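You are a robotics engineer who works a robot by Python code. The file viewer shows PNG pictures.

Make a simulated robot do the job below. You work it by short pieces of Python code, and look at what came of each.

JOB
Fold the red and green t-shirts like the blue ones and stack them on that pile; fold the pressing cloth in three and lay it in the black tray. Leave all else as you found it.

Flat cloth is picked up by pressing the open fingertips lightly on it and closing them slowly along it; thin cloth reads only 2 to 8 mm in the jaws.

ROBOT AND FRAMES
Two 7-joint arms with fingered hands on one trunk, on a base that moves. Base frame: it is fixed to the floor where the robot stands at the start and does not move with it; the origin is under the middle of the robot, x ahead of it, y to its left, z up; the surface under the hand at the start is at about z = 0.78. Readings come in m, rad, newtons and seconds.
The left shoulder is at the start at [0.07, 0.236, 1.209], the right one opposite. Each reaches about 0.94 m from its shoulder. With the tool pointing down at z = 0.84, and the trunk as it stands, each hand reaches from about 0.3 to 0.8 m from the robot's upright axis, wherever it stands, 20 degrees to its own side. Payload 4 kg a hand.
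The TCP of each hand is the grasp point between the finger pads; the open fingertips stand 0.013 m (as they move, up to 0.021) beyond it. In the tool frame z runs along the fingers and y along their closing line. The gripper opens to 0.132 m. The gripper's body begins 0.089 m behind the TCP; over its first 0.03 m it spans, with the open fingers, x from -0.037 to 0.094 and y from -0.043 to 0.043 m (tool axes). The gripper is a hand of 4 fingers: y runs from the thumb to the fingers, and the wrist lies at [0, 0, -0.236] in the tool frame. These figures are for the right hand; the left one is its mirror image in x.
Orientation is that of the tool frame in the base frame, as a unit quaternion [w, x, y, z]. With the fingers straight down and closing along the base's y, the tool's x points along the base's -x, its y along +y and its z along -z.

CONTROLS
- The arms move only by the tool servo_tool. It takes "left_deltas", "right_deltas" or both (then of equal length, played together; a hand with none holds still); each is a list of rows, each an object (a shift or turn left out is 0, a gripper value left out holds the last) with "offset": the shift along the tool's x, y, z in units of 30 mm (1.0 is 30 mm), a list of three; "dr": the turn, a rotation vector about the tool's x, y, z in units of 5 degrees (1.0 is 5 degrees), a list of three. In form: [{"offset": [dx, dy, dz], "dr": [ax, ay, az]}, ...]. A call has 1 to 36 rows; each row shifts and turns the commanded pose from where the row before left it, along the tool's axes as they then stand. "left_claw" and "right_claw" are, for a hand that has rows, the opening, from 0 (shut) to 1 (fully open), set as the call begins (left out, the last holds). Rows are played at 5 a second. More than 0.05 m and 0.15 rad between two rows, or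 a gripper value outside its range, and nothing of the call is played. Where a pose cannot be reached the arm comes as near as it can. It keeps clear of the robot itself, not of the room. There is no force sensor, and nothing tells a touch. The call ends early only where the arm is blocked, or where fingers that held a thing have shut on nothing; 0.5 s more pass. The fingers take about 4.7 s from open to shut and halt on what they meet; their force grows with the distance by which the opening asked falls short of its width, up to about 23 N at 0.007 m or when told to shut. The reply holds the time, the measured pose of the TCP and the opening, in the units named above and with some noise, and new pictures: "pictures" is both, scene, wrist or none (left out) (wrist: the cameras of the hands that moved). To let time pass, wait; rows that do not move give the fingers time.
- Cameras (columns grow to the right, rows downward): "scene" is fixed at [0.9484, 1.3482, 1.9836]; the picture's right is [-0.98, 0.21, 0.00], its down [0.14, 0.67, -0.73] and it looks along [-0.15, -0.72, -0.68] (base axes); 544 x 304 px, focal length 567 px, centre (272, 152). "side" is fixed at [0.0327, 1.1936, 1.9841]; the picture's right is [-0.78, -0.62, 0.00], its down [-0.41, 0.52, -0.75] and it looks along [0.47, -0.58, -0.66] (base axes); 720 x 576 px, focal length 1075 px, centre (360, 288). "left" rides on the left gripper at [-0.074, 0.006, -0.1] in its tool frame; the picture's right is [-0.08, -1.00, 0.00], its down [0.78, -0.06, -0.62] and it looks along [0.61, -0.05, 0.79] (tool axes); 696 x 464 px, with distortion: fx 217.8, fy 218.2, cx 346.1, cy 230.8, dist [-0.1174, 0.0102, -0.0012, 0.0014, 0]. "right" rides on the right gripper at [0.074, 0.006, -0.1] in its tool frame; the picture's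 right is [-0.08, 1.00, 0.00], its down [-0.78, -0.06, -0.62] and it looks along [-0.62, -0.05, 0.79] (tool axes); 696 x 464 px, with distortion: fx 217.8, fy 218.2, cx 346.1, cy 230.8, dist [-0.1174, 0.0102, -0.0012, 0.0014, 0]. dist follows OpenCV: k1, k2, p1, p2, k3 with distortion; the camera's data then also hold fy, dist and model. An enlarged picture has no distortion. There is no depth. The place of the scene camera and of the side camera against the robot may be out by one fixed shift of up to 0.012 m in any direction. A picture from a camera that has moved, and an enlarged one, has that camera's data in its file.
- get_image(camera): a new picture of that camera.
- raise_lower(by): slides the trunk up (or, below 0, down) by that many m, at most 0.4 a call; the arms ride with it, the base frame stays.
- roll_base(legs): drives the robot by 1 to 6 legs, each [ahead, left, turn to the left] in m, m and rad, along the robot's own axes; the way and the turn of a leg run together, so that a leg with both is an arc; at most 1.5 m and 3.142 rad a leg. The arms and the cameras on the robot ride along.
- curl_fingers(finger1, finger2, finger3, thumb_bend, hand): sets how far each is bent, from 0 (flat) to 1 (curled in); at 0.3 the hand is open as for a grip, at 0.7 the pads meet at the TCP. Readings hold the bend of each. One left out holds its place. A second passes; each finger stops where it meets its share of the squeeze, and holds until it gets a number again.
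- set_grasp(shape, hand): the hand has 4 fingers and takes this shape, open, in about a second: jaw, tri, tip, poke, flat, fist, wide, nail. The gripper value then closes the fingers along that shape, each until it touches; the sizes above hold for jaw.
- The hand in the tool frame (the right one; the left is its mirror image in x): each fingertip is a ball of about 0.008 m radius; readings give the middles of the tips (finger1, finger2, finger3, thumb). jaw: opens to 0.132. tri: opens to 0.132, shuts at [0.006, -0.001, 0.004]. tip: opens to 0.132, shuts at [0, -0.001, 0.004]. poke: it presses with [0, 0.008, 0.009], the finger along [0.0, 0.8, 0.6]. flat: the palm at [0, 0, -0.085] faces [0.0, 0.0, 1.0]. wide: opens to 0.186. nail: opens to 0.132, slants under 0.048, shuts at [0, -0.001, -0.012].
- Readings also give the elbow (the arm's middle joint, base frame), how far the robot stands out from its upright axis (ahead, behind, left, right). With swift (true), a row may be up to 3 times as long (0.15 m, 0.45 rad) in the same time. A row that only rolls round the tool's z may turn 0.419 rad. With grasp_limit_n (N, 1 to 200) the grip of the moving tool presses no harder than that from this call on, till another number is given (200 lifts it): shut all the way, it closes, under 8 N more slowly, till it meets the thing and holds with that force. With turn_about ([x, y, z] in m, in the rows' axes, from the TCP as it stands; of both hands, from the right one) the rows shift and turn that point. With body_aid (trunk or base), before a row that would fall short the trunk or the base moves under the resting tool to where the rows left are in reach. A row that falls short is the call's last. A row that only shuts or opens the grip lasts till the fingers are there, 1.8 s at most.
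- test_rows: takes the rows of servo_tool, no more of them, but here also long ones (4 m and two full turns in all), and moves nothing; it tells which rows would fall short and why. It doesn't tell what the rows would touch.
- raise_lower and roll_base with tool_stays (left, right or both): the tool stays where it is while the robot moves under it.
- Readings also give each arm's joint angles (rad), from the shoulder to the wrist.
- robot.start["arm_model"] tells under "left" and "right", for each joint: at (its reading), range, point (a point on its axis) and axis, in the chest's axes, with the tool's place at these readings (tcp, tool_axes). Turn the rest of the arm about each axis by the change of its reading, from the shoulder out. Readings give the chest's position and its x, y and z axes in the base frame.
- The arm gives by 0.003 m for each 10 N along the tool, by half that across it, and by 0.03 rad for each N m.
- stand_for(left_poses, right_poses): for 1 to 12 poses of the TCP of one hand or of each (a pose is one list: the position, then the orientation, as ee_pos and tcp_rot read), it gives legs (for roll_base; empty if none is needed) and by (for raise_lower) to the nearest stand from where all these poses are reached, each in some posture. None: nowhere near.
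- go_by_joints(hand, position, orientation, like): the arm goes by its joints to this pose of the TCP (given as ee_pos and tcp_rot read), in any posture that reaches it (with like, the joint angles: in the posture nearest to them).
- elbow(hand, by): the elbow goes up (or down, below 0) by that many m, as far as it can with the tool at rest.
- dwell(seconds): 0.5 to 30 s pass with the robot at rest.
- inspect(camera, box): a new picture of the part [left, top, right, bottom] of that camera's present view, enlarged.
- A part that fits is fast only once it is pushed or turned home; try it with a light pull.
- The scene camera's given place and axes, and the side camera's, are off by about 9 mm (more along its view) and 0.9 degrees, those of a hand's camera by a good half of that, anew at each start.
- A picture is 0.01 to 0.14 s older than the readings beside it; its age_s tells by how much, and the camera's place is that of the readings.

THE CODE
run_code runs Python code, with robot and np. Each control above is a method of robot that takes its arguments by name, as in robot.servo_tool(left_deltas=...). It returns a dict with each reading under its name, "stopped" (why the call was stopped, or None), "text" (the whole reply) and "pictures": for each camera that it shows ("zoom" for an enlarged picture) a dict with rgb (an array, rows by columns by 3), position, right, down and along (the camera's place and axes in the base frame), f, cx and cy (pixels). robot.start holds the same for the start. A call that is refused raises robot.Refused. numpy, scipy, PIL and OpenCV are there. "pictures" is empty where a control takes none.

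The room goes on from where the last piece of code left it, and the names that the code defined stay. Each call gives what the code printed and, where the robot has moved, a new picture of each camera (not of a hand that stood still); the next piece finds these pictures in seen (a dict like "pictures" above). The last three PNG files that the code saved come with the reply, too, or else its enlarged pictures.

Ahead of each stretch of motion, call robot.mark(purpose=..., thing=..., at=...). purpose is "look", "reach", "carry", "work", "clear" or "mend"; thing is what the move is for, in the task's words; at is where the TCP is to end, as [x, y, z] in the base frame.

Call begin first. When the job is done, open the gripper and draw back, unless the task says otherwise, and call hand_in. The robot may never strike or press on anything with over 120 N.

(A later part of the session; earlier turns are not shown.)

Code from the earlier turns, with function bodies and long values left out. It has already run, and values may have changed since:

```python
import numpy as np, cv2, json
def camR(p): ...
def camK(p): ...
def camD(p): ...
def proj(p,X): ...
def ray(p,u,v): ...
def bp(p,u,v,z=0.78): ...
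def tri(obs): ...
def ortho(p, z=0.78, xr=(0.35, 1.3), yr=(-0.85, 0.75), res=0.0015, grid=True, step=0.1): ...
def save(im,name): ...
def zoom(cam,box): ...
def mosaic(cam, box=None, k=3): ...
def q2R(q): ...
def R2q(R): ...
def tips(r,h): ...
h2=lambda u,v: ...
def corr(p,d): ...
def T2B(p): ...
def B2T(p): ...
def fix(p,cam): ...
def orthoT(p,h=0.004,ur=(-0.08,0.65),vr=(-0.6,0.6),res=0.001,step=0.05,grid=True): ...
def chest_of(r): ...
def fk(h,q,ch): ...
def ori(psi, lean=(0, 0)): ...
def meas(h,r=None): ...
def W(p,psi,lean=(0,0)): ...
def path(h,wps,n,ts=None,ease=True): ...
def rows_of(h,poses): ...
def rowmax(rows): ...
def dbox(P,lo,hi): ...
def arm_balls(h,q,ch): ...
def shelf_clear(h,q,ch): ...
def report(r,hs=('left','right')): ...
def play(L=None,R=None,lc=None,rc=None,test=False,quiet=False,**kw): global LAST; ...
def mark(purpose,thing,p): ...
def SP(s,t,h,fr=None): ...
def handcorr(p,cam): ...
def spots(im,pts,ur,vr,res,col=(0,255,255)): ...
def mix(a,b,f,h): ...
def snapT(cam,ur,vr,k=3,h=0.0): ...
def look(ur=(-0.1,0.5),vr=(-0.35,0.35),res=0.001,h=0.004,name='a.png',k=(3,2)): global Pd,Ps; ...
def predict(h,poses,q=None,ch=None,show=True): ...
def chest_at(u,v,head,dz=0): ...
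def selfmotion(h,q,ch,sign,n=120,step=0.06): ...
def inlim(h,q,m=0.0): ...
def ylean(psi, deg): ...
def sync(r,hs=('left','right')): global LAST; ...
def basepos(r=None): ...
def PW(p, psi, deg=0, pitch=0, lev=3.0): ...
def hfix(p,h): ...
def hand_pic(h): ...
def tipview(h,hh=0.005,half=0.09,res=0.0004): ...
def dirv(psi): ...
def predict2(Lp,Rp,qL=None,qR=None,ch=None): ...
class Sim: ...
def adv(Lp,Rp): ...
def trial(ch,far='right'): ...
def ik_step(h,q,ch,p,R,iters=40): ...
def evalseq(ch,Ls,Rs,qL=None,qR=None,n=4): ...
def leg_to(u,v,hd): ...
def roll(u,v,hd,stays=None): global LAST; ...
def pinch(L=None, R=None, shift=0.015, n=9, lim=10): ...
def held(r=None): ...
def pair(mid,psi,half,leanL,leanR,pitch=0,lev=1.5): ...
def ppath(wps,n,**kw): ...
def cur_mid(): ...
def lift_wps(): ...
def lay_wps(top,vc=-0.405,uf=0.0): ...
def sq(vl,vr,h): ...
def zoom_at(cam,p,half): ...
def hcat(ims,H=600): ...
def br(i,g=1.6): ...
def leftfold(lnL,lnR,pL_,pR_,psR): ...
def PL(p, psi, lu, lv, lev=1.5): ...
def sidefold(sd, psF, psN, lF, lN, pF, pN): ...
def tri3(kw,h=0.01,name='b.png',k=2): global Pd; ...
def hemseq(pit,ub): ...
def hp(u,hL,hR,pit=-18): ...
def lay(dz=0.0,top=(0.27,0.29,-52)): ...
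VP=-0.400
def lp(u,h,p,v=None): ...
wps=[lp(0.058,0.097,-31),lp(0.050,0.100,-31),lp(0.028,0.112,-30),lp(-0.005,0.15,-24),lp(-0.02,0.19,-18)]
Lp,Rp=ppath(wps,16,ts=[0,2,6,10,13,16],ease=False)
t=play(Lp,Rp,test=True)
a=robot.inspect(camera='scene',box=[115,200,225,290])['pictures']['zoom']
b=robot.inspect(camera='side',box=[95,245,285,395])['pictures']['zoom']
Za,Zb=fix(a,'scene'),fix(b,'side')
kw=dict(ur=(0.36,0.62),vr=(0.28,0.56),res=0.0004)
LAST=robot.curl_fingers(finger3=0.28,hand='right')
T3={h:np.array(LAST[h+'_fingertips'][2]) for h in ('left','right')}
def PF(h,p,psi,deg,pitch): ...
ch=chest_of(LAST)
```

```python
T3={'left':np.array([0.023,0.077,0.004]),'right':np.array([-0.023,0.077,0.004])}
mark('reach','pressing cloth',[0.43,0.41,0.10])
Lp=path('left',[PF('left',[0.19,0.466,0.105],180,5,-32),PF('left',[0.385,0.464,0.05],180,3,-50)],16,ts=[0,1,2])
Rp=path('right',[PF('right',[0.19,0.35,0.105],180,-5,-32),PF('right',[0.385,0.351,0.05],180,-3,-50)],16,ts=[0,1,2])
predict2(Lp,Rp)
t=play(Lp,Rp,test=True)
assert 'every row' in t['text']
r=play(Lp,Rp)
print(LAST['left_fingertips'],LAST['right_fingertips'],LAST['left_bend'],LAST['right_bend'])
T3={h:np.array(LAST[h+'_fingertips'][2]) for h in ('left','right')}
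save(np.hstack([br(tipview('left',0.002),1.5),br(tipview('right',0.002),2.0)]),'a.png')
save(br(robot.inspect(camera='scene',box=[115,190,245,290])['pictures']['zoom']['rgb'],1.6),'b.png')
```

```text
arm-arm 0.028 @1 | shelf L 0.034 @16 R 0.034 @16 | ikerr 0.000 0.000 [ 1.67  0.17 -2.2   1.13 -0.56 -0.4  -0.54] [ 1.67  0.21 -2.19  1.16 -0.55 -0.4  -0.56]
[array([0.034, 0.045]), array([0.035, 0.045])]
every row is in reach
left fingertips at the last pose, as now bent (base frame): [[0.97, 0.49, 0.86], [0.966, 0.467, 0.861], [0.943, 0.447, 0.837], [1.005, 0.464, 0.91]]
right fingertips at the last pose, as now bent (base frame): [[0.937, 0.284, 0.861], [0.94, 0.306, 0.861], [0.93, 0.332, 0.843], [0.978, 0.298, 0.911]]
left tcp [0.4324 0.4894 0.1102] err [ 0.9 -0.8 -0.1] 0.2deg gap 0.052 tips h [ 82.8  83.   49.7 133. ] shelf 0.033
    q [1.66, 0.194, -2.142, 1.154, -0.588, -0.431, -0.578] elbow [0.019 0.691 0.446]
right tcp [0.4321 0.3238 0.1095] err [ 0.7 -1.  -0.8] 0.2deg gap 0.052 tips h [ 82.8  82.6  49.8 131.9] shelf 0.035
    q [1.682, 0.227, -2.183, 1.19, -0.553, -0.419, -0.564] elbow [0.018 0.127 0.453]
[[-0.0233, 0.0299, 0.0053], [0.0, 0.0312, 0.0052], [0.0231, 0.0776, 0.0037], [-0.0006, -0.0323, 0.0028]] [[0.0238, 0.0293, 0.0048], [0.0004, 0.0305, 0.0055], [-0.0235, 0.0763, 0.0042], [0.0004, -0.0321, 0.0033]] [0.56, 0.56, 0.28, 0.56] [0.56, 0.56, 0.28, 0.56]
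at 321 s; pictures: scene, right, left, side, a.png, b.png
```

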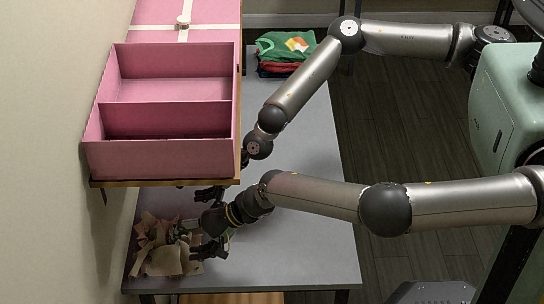

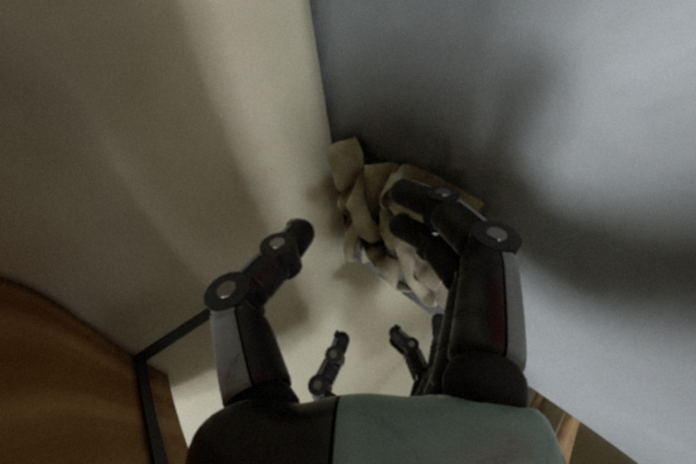

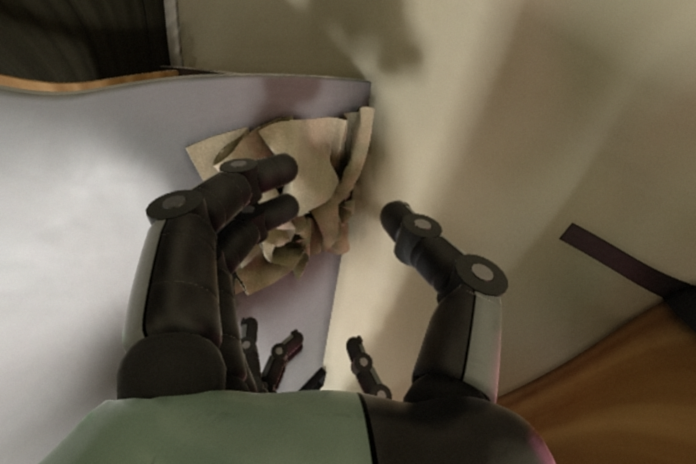

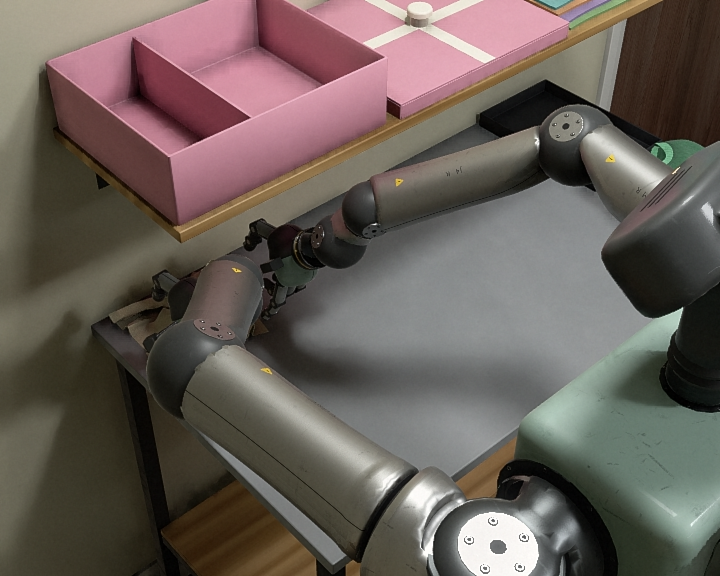

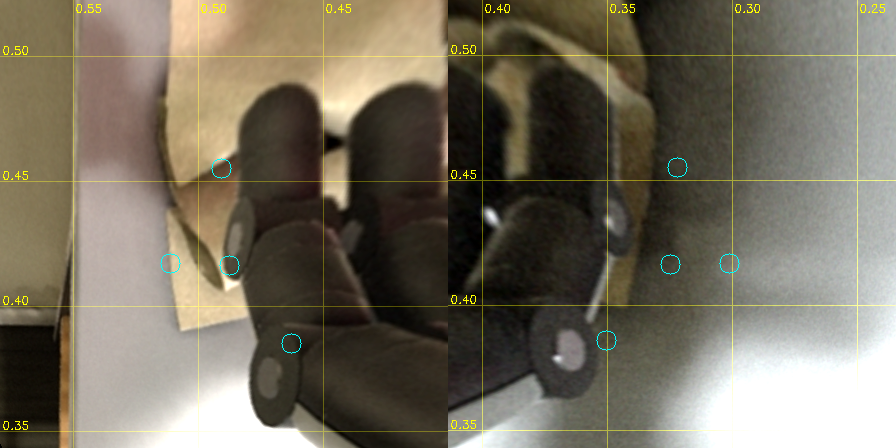

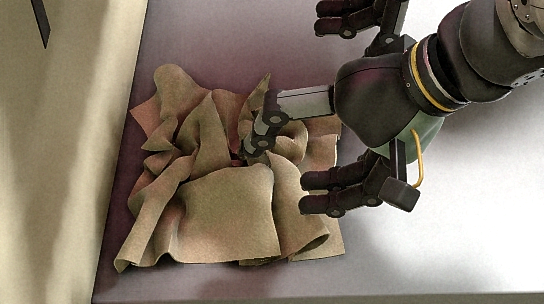

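```python
fa=np.array([0.413,0.463,0.0110]); fb=np.array([0.412,0.3515,0.0075])
mark('reach','pressing cloth near corners',[0.46,0.41,0.07])
Lp=path('left',[PF('left',fa+[-0.004,0,0.02],180,3,-50),PF('left',fa,180,3,-50)],6)
Rp=path('right',[PF('right',fb+[-0.004,0,0.02],180,-3,-50),PF('right',fb,180,-3,-50)],6)
predict2(Lp,Rp)
t=play(Lp,Rp,test=True)
assert 'every row' in t['text']
r=play(Lp,Rp)
print(B2T(tips(LAST,'left'))[2],B2T(tips(LAST,'right'))[2])
save(br(robot.inspect(camera='scene',box=[150,200,240,285])['pictures']['zoom']['rgb'],1.8),'b.png')
save(hcat([br(robot.inspect(camera='left',box=[140,110,340,330])['pictures']['zoom']['rgb'],1.6),br(robot.inspect(camera='right',box=[380,110,580,330])['pictures']['zoom']['rgb'],2.4)]),'a.png')
```

```text
arm-arm 0.028 @6 | shelf L 0.025 @3 R 0.028 @2 | ikerr 0.000 0.000 [ 1.54  0.1  -2.18  0.89 -0.49 -0.33 -0.65] [ 1.56  0.13 -2.21  0.93 -0.47 -0.33 -0.63]
[array([0.013, 0.   ]), array([0.013, 0.   ])]
every row is in reach
left fingertips at the last pose, as now bent (base frame): [[0.999, 0.485, 0.822], [0.994, 0.462, 0.822], [0.96, 0.442, 0.789], [1.033, 0.458, 0.871]]
right fingertips at the last pose, as now bent (base frame): [[0.963, 0.279, 0.818], [0.966, 0.302, 0.818], [0.941, 0.331, 0.786], [1.004, 0.293, 0.868]]
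left tcp [0.4605 0.4887 0.0743] err [ 0.5 -0.6  2.8] 0.4deg gap 0.052 tips h [46.8 47.2 15.7 97. ] shelf 0.034
    q [1.552, 0.105, -2.164, 0.904, -0.504, -0.333, -0.653] elbow [0.021 0.661 0.408]
right tcp [0.4587 0.3234 0.0695] err [ 0.9 -1.5  2.2] 0.3deg gap 0.052 tips h [42.7 42.7  9.9 91.9] shelf 0.039
    q [1.55, 0.157, -2.159, 0.949, -0.478, -0.351, -0.677] elbow [0.021 0.152 0.407]
[0.4167 0.4626 0.0157] [0.4147 0.35   0.0099]
at 323 s; pictures: scene, right, left, side, b.png, a.png
```

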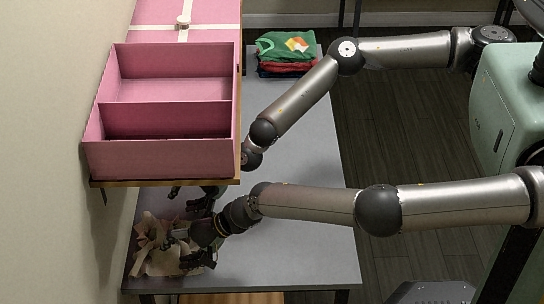

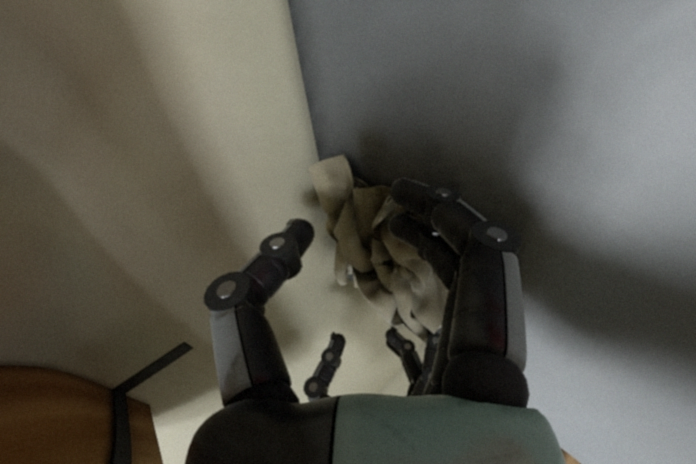

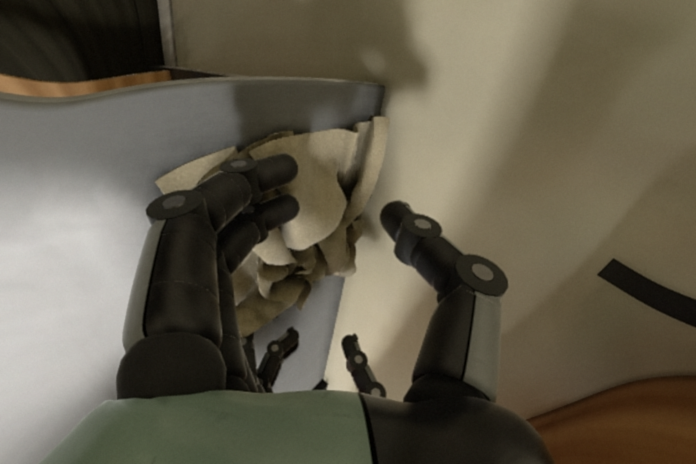

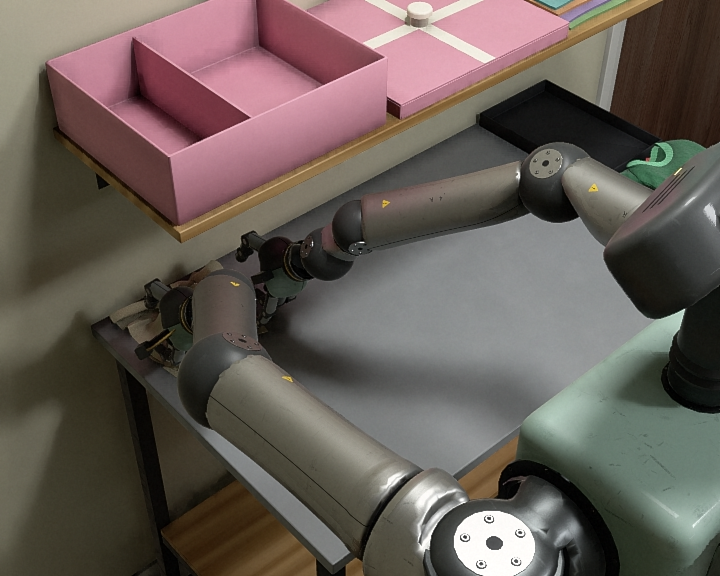

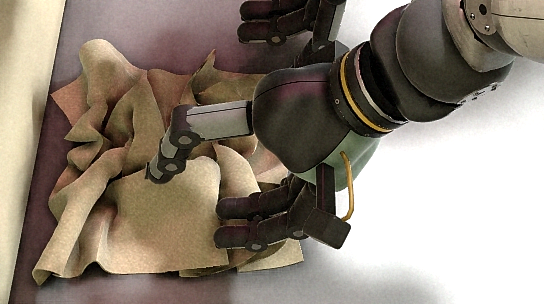

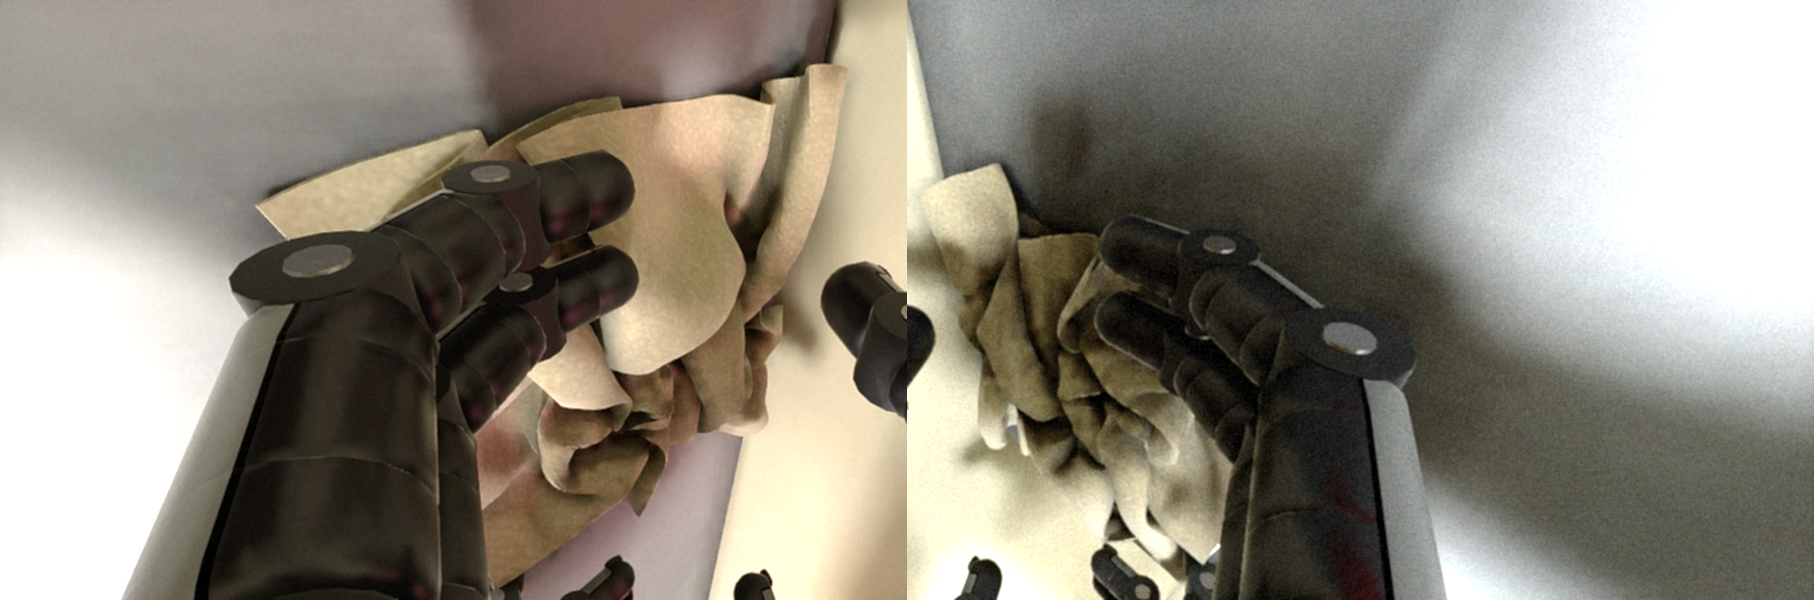

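```python
mark('work','pressing cloth',[0.25,0.37,0.05])
Lp=path('left',[PF('left',[0.36,0.461,0.0112],180,3,-46),PF('left',[0.21,0.452,0.0098],180,3,-32)],13,ts=[0,1,3.8])
Rp=path('right',[PF('right',[0.36,0.325,0.0064],180,-3,-46),PF('right',[0.208,0.287,0.0055],180,-3,-32)],13,ts=[0,1,3.8])
predict2(Lp,Rp)
t=play(Lp,Rp,test=True)
assert 'every row' in t['text']
r=play(Lp,Rp)
print(B2T(tips(LAST,'left'))[2],B2T(tips(LAST,'right'))[2])
look(ur=(0.1,0.62),vr=(0.15,0.6),res=0.0007,h=0.003)
```

```text
arm-arm 0.031 @1 | shelf L 0.039 @1 R 0.043 @1 | ikerr 0.000 0.000 [ 1.66  0.3  -2.06  1.55 -0.87 -0.41 -0.35] [ 1.71  0.52 -2.14  1.66 -0.77 -0.41 -0.48]
[array([0.017, 0.03 ]), array([0.019, 0.03 ])]
every row is in reach
left fingertips at the last pose, as now bent (base frame): [[0.806, 0.504, 0.809], [0.801, 0.481, 0.81], [0.761, 0.463, 0.788], [0.853, 0.475, 0.845]]
right fingertips at the last pose, as now bent (base frame): [[0.761, 0.248, 0.805], [0.764, 0.271, 0.805], [0.731, 0.301, 0.783], [0.815, 0.26, 0.841]]
left tcp [0.2756 0.4767 0.056 ] err [ 1.7 -0.7  3.2] 0.4deg gap 0.052 tips h [34.4 35.2 15.4 70.6] shelf 0.108
    q [1.674, 0.302, -2.059, 1.553, -0.881, -0.407, -0.339] elbow [0.012 0.727 0.454]
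right tcp [0.2724 0.2608 0.0511] err [ 1.9 -0.5  2.9] 0.4deg gap 0.052 tips h [30.2 30.3 10.2 65.2] shelf 0.114
    q [1.71, 0.531, -2.135, 1.672, -0.768, -0.412, -0.476] elbow [-0.013  0.026  0.46 ]
[0.2184 0.4513 0.0154] [0.2149 0.2865 0.0102]
at 326 s; pictures: scene, right, left, side, a.png
```

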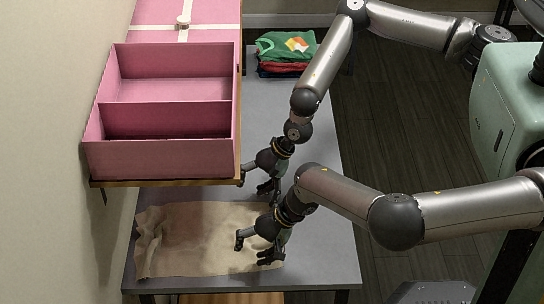

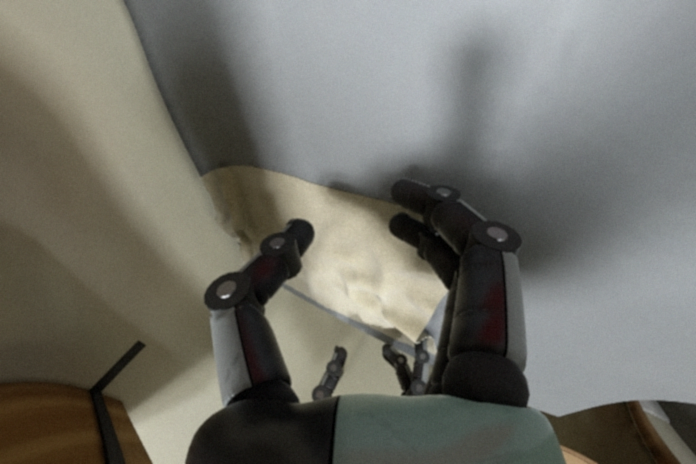

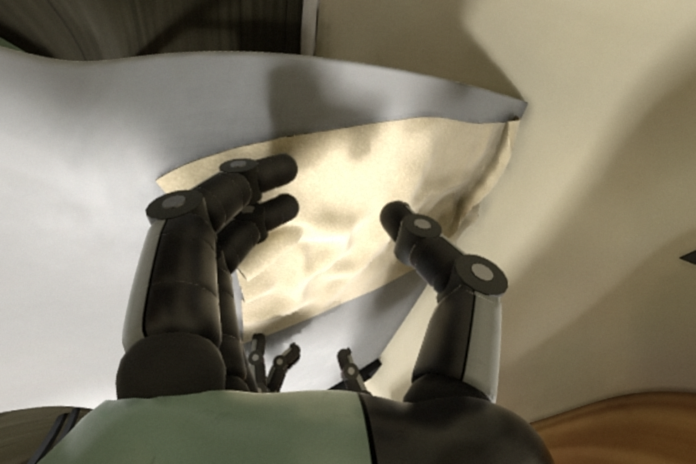

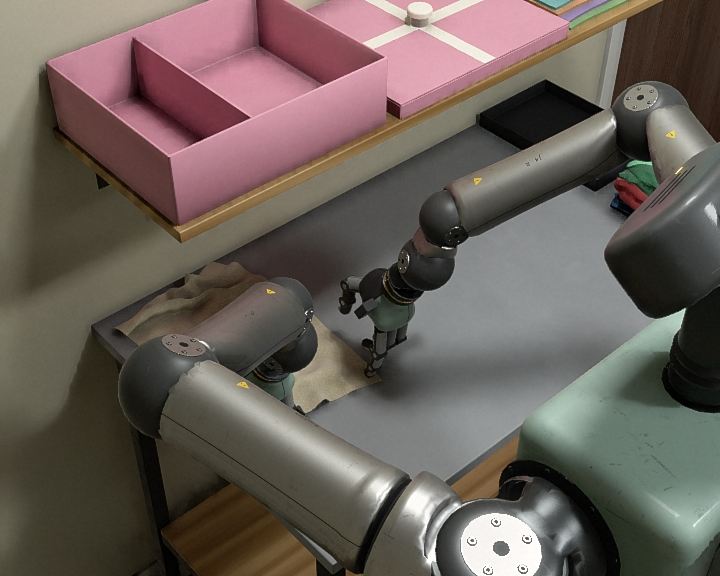

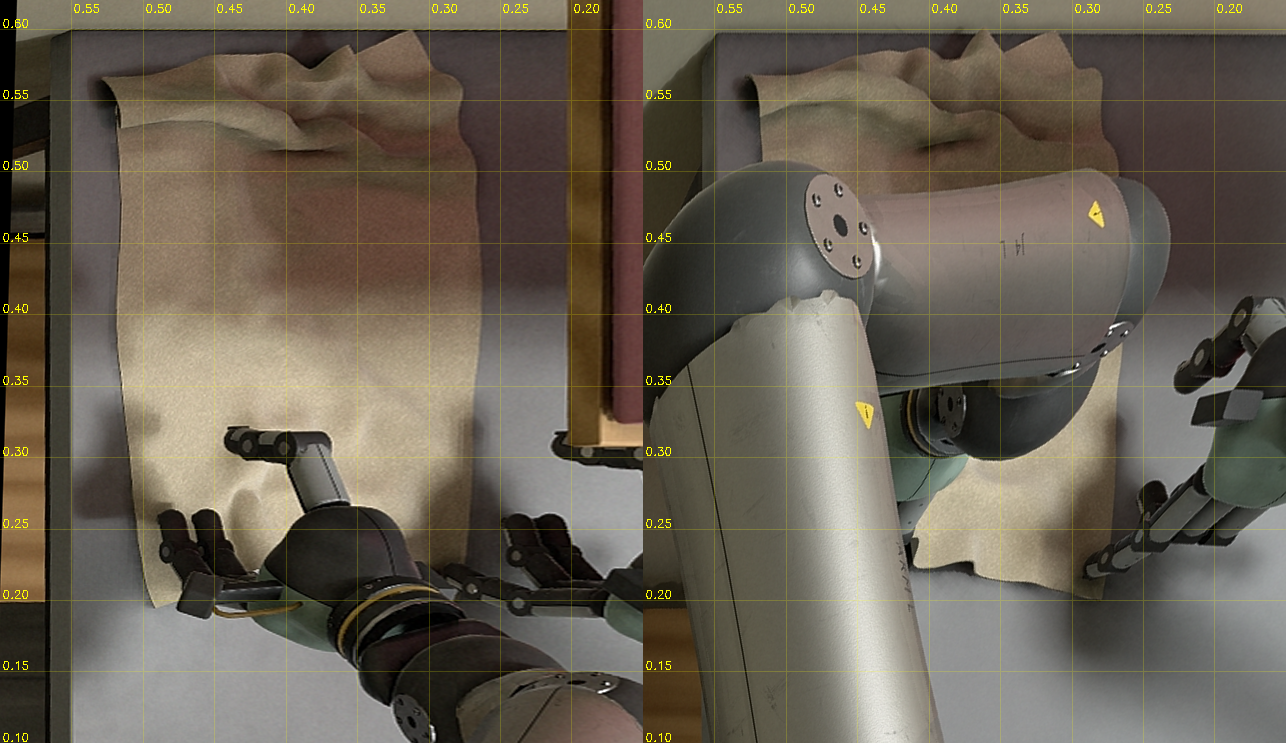

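```python
mark('work','pressing cloth',[0.08,0.37,0.04])
Lp=path('left',[PF('left',[0.12,0.466,0.0100],180,3,-26),PF('left',[0.016,0.468,0.0098],180,3,-20)],13,ts=[0,1,2.1])
Rp=path('right',[PF('right',[0.116,0.273,0.0055],180,-3,-26),PF('right',[0.011,0.269,0.0052],180,-3,-20)],13,ts=[0,1,2.1])
predict2(Lp,Rp)
t=play(Lp,Rp,test=True)
assert 'every row' in t['text']
r=play(Lp,Rp)
print(B2T(tips(LAST,'left'))[2],B2T(tips(LAST,'right'))[2])
look(ur=(-0.05,0.55),vr=(0.17,0.6),res=0.0007,h=0.002)
```

```text
arm-arm 0.084 @1 | shelf L 0.110 @1 R 0.116 @1 | ikerr 0.000 0.000 [ 1.69  0.41 -2.05  2.06 -1.09 -0.45  0.02] [ 1.75  0.68 -2.17  2.17 -0.97 -0.48 -0.19]
[array([0.018, 0.02 ]), array([0.018, 0.02 ])]
every row is in reach
left fingertips at the last pose, as now bent (base frame): [[0.62, 0.549, 0.8], [0.616, 0.527, 0.801], [0.575, 0.509, 0.787], [0.674, 0.519, 0.824]]
right fingertips at the last pose, as now bent (base frame): [[0.568, 0.262, 0.795], [0.571, 0.284, 0.796], [0.538, 0.314, 0.783], [0.628, 0.274, 0.82]]
left tcp [0.0888 0.491  0.0409] err [ 1.1 -1.7  2.3] 0.9deg gap 0.052 tips h [24.7 25.7 13.1 48.8] shelf 0.227
    q [1.689, 0.417, -2.03, 2.063, -1.105, -0.433, 0.026] elbow [0.001 0.765 0.458]
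right tcp [0.0827 0.2433 0.0373] err [ 1.4 -0.7  3.3] 0.9deg gap 0.052 tips h [21.6 22.   9.5 44.8] shelf 0.232
    q [1.763, 0.7, -2.169, 2.178, -0.969, -0.464, -0.192] elbow [-0.046 -0.025  0.47 ]
[0.0207 0.4667 0.0131] [0.0176 0.2687 0.0095]
at 329 s; pictures: scene, right, left, side, a.png
```

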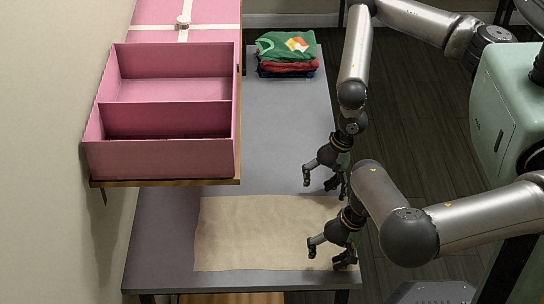

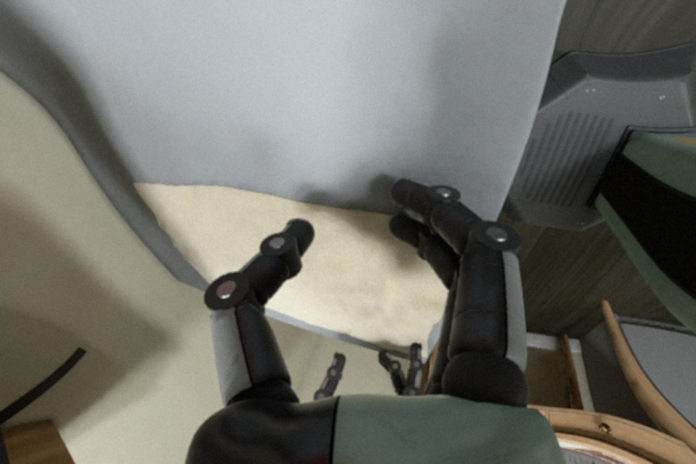

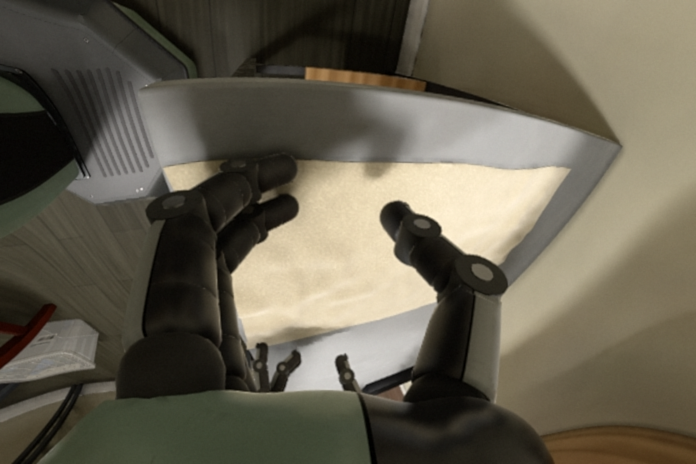

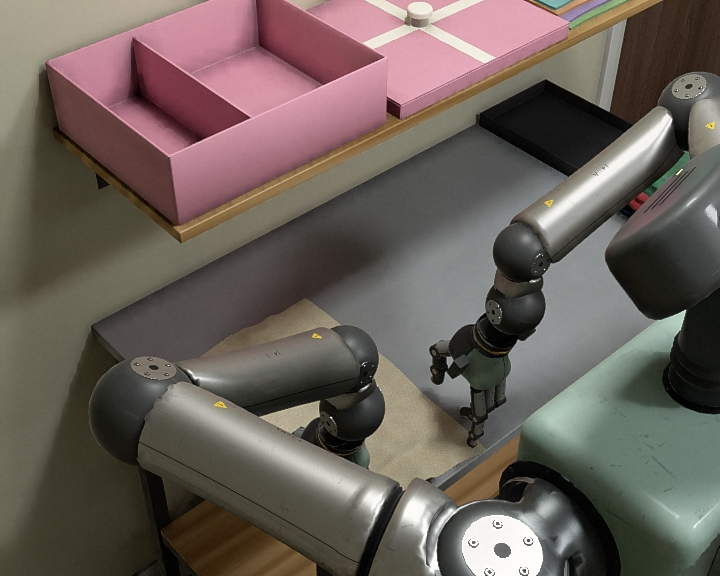

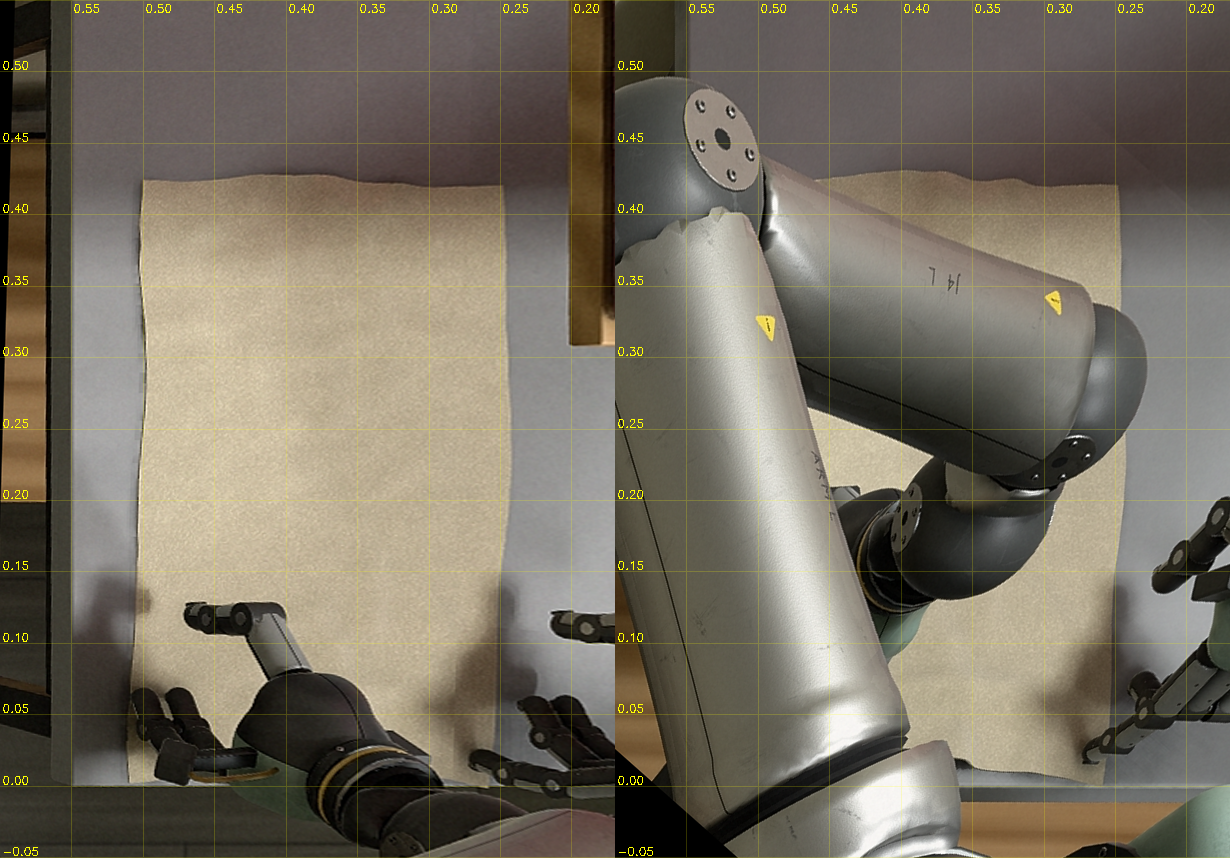

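```python
CL,CR=0.488,0.279
def cp(u,hL,hR=None,pit=-35,dv=0,sp=0): 
    hR=hL-0.0035 if hR is None else hR
    return PW([u,CL+dv+sp,hL],180,2,pit,0),PW([u,CR+dv-sp,hR],180,-2,pit,0)
for bu in (-0.45,-0.47,-0.49):
    w=[cp(0.012,0.05),cp(0.01,-0.004),cp(-0.007,0.008),cp(-0.075,0.06,None,-15),cp(0.02,0.10,None,0),cp(0.11,0.025,None,6),cp(0.16,0.04,None,4)]
    print(bu,np.round(evalseq(chest_at(bu,0.385,0),[a for a,b in w],[b for a,b in w],n=3),3))
mark('reach','pressing cloth near corners',[0.01,0.385,0.05])
Lp,Rp=ppath([(PF('left',[0.017,0.469,0.03],180,3,-21),PF('right',[0.012,0.27,0.027],180,-3,-21)),cp(0.085,0.062,None,-30,0.02)],6,ts=[0,1,2.5])
predict2(Lp,Rp)
r=play(Lp,Rp,quiet=True)
roll(-0.47,0.385,0)
Lp,Rp=ppath([cp(0.010,0.03)],8)
t=play(Lp,Rp,test=True)
assert 'every row' in t['text']
r=play(Lp,Rp,lc=0.042,rc=0.042)
print(B2T(tips(LAST,'left')).round(4),B2T(tips(LAST,'right')).round(4))
save(np.hstack([br(tipview('left',0.001),1.2),br(tipview('right',0.001),1.5)]),'a.png')
```

```text
-0.45 [0.    0.12  0.083 0.071]
-0.47 [0.    0.177 0.086 0.071]
-0.49 [0.    0.235 0.088 0.071]
arm-arm 0.071 @6 | shelf L 0.228 @1 R 0.233 @1 | ikerr 0.000 0.000 [ 1.73  0.4  -2.08  2.21 -1.19 -0.66  0.2 ] [ 1.76  0.45 -2.14  2.24 -1.13 -0.67  0.16]
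base [-0.4714  0.3838  0.0627]
left tcp [0.0085 0.4766 0.0658] err [0. 0. 0.] 0.0deg gap 0.052 tips h [45.5 45.7 24.7 79.5] shelf 0.333
    q [1.745, 0.387, -2.079, 2.222, -1.203, -0.651, 0.234] elbow [-0.07   0.726  0.475]
right tcp [0.0074 0.2672 0.0614] err [0. 0. 0.] 0.0deg gap 0.052 tips h [41.7 41.3 21.2 74.7] shelf 0.317
    q [1.772, 0.456, -2.142, 2.255, -1.131, -0.681, 0.169] elbow [-0.081  0.02   0.48 ]
[array([0.006, 0.015]), array([0.006, 0.014])]
every row is in reach
left fingertips at the last pose, as now bent (base frame): [[0.544, 0.557, 0.788], [0.54, 0.534, 0.788], [0.499, 0.517, 0.763], [0.59, 0.528, 0.826]]
right fingertips at the last pose, as now bent (base frame): [[0.504, 0.308, 0.785], [0.507, 0.331, 0.785], [0.474, 0.361, 0.761], [0.556, 0.322, 0.823]]
left tcp [0.0073 0.4874 0.033 ] err [ 0.5 -0.7  0.1] 0.5deg gap 0.0424 tips h [11.7 12.7 12.5 47.7] shelf 0.336
    q [1.656, 0.379, -2.157, 2.21, -1.171, -0.855, 0.248] elbow [-0.067  0.725  0.444]
right tcp [0.0069 0.279  0.0298] err [0.1 0.1 0.4] 0.2deg gap 0.0428 tips h [ 8.   9.1  9.6 45.9] shelf 0.299
    q [1.672, 0.368, -2.19, 2.21, -1.14, -0.862, 0.236] elbow [-0.068  0.048  0.447]
[[-0.0132  0.5092  0.0117]
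 [-0.0132  0.4866  0.0127]
 [-0.0147  0.4634  0.0125]
 [ 0.0344  0.4881  0.0477]] [[-0.0141  0.2566  0.008 ]
 [-0.0139  0.28    0.0091]
 [-0.0142  0.3025  0.0096]
 [ 0.0339  0.2796  0.0459]]
at 335 s; pictures: scene, right, left, side, a.png
```

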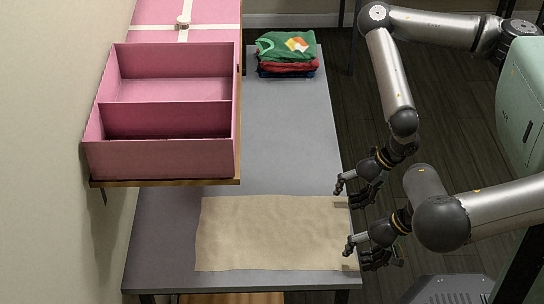

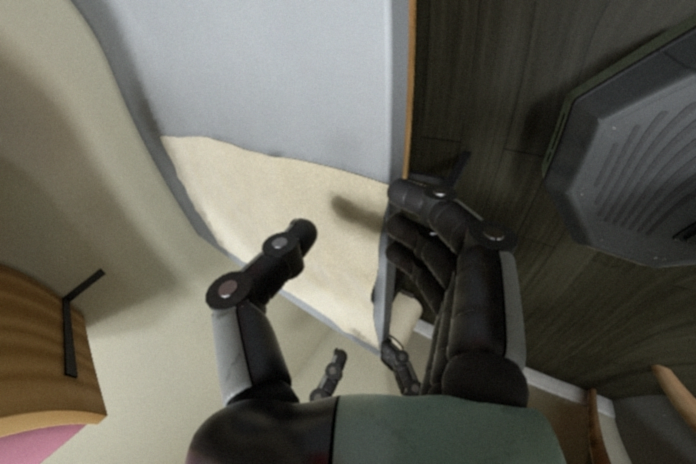

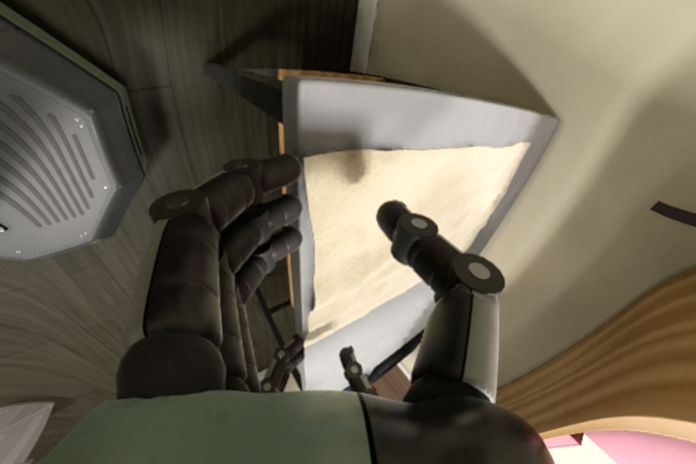

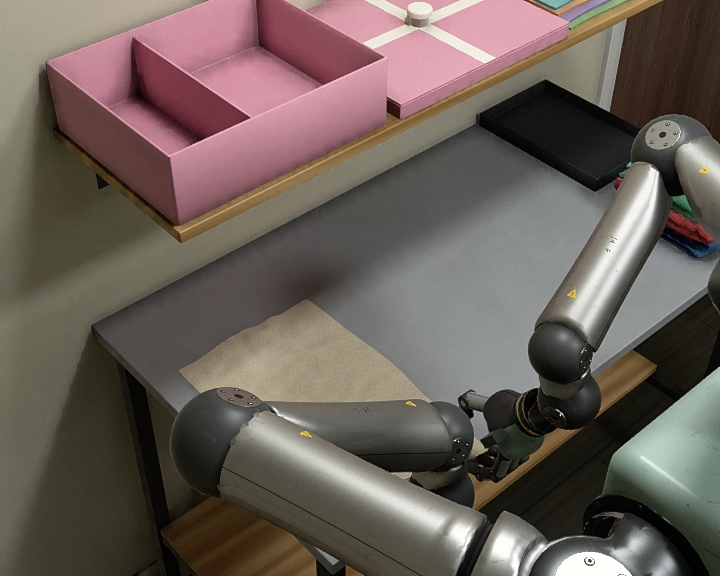

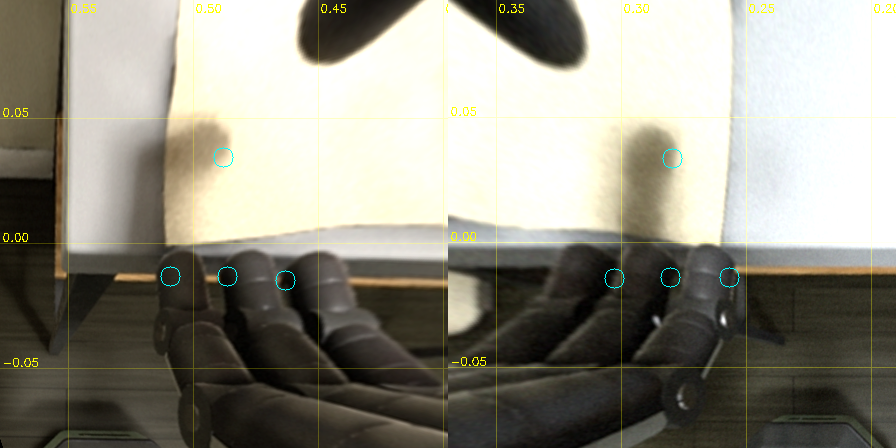

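```python
mark('reach','pressing cloth near corners',[0.008,0.385,0.0])
Lp,Rp=ppath([cp(0.0075,0.012),cp(0.0075,-0.0075,-0.0125)],5)
t=play(Lp,Rp,test=True)
assert 'every row' in t['text']
r=play(Lp,Rp)
mark('work','pressing cloth first fold',[-0.008,0.385,0.004])
Lp,Rp=ppath([cp(0.0070,-0.0075,-0.0125),cp(-0.0085,0.0035,-0.0005),cp(-0.0085,0.004,0.0)],10,ts=[0,0.8,8,10],ease=False)
r=play(Lp,Rp,lc=0,rc=0,grasp_limit_n=14); held()
mark('work','pressing cloth first fold',[-0.075,0.385,0.06])
Lp,Rp=ppath([cp(-0.022,0.018,None,-32),cp(-0.075,0.06,None,-16)],7,ts=[0,1,3.5])
t=play(Lp,Rp,test=True)
assert 'every row' in t['text']
r=play(Lp,Rp); held()
look(ur=(-0.12,0.4),vr=(0.17,0.6),res=0.0007,h=0.002)
```

```text
[array([0.013, 0.   ]), array([0.013, 0.   ])]
every row is in reach
left fingertips at the last pose, as now bent (base frame): [[0.543, 0.557, 0.751], [0.539, 0.534, 0.752], [0.534, 0.512, 0.752], [0.587, 0.528, 0.788]]
right fingertips at the last pose, as now bent (base frame): [[0.502, 0.309, 0.747], [0.506, 0.331, 0.748], [0.51, 0.354, 0.748], [0.553, 0.322, 0.784]]
left tcp [ 0.0045  0.4865 -0.0029] err [ 0.2 -1.6  1.7] 0.5deg gap 0.0442 tips h [-24.5 -23.5 -23.6  13.8] shelf 0.336
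    q [1.58, 0.365, -2.21, 2.143, -1.068, -0.941, 0.166] elbow [-0.067  0.721  0.415]
right tcp [ 0.0045  0.2795 -0.0055] err [0.2 0.6 4.1] 0.6deg gap 0.044 tips h [-27.6 -26.5 -25.8  11.4] shelf 0.299
    q [1.571, 0.377, -2.215, 2.142, -1.054, -0.953, 0.134] elbow [-0.069  0.044  0.412]
STOPPED stopped in row 6 (right hand): the held thing left the tool; the commanded pose is now the measured one
left tcp [-0.0087  0.4866  0.0034] err [ 3.  -1.5 -3.5] 0.3deg gap 0.0218 tips h [-9.6 -8.7 -6.7 15. ] shelf 0.333
    q [1.583, 0.349, -2.196, 2.189, -1.155, -0.942, 0.265] elbow [-0.065  0.715  0.416]
right tcp [-0.0087  0.2791 -0.0005] err [ 3.   0.2 -3.4] 0.1deg gap 0.0232 tips h [-13.2 -12.5 -11.7  10.9] shelf 0.296
    q [1.573, 0.365, -2.201, 2.185, -1.133, -0.955, 0.225] elbow [-0.068  0.049  0.414]
Traceback (most recent call last):
  File "code133", line 8, in <module>
    r=play(Lp,Rp,lc=0,rc=0,grasp_limit_n=14); held()
  File "code9", line 65, in play
    raise RuntimeError('stopped: '+str(r['stopped']))
RuntimeError: stopped: stopped in row 6 (right hand): the held thing left the tool; the commanded pose is now the measured one
at 339 s; pictures: scene, right, left, side
```

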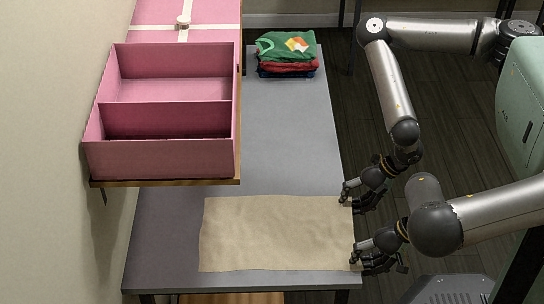

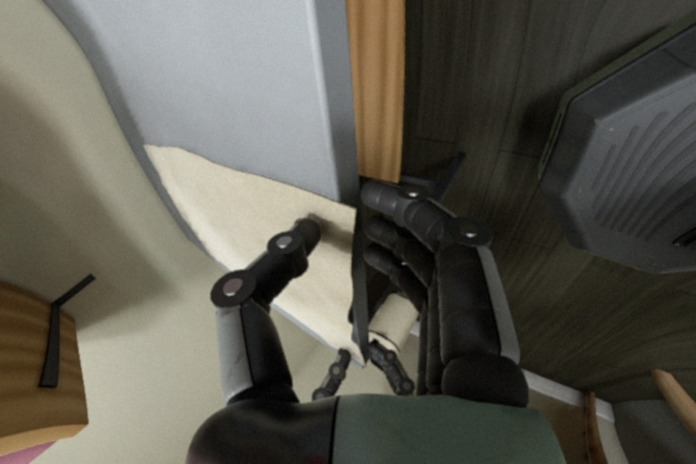

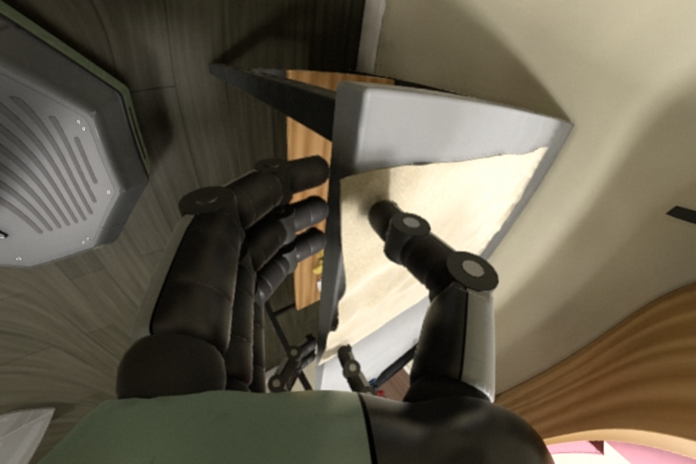

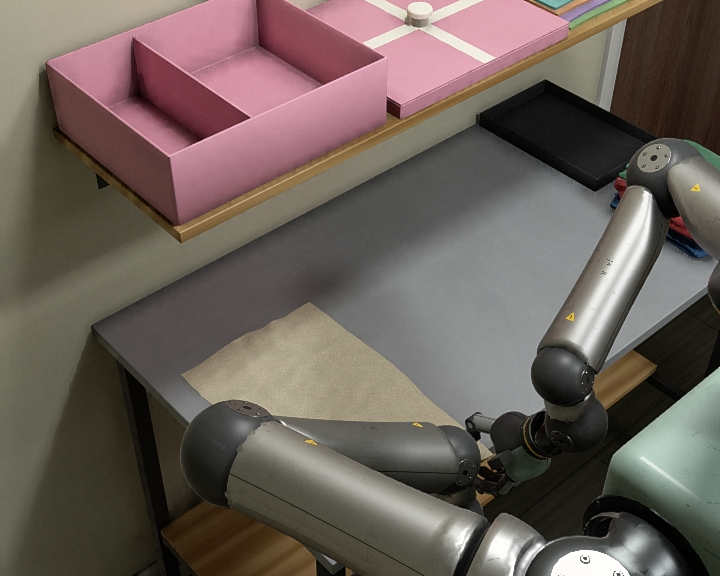

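```python
r=robot.get_image(camera='left'); print(r['text'][:1500])
print(B2T(tips(LAST,'left')).round(4),B2T(tips(LAST,'right')).round(4)); held()
save(hcat([br(robot.inspect(camera='left',box=[250,120,450,300])['pictures']['zoom']['rgb'],1.2),br(robot.inspect(camera='right',box=[260,140,460,320])['pictures']['zoom']['rgb'],1.4)]),'a.png')
save(hcat([br(robot.inspect(camera='scene',box=[325,175,395,285])['pictures']['zoom']['rgb'],1.5),br(robot.inspect(camera='side',box=[440,400,540,510])['pictures']['zoom']['rgb'],1.6)]),'b.png')
```

```text
taken
[[-0.0168  0.5092 -0.0096]
 [-0.0161  0.4854 -0.0087]
 [-0.0165  0.462  -0.0067]
 [ 0.0143  0.4871  0.015 ]] [[-0.0171  0.257  -0.0132]
 [-0.0174  0.2801 -0.0125]
 [-0.0173  0.3024 -0.0117]
 [ 0.0157  0.279   0.0109]]
left tip-thumb 0.0386 [[0.0007, 0.013, 0.0057], [0.0, -0.0255, 0.0036]]
right tip-thumb 0.0405 [[-0.0006, 0.014, 0.0049], [-0.0003, -0.0265, 0.0047]]
at 340 s; pictures: a.png, b.png
```

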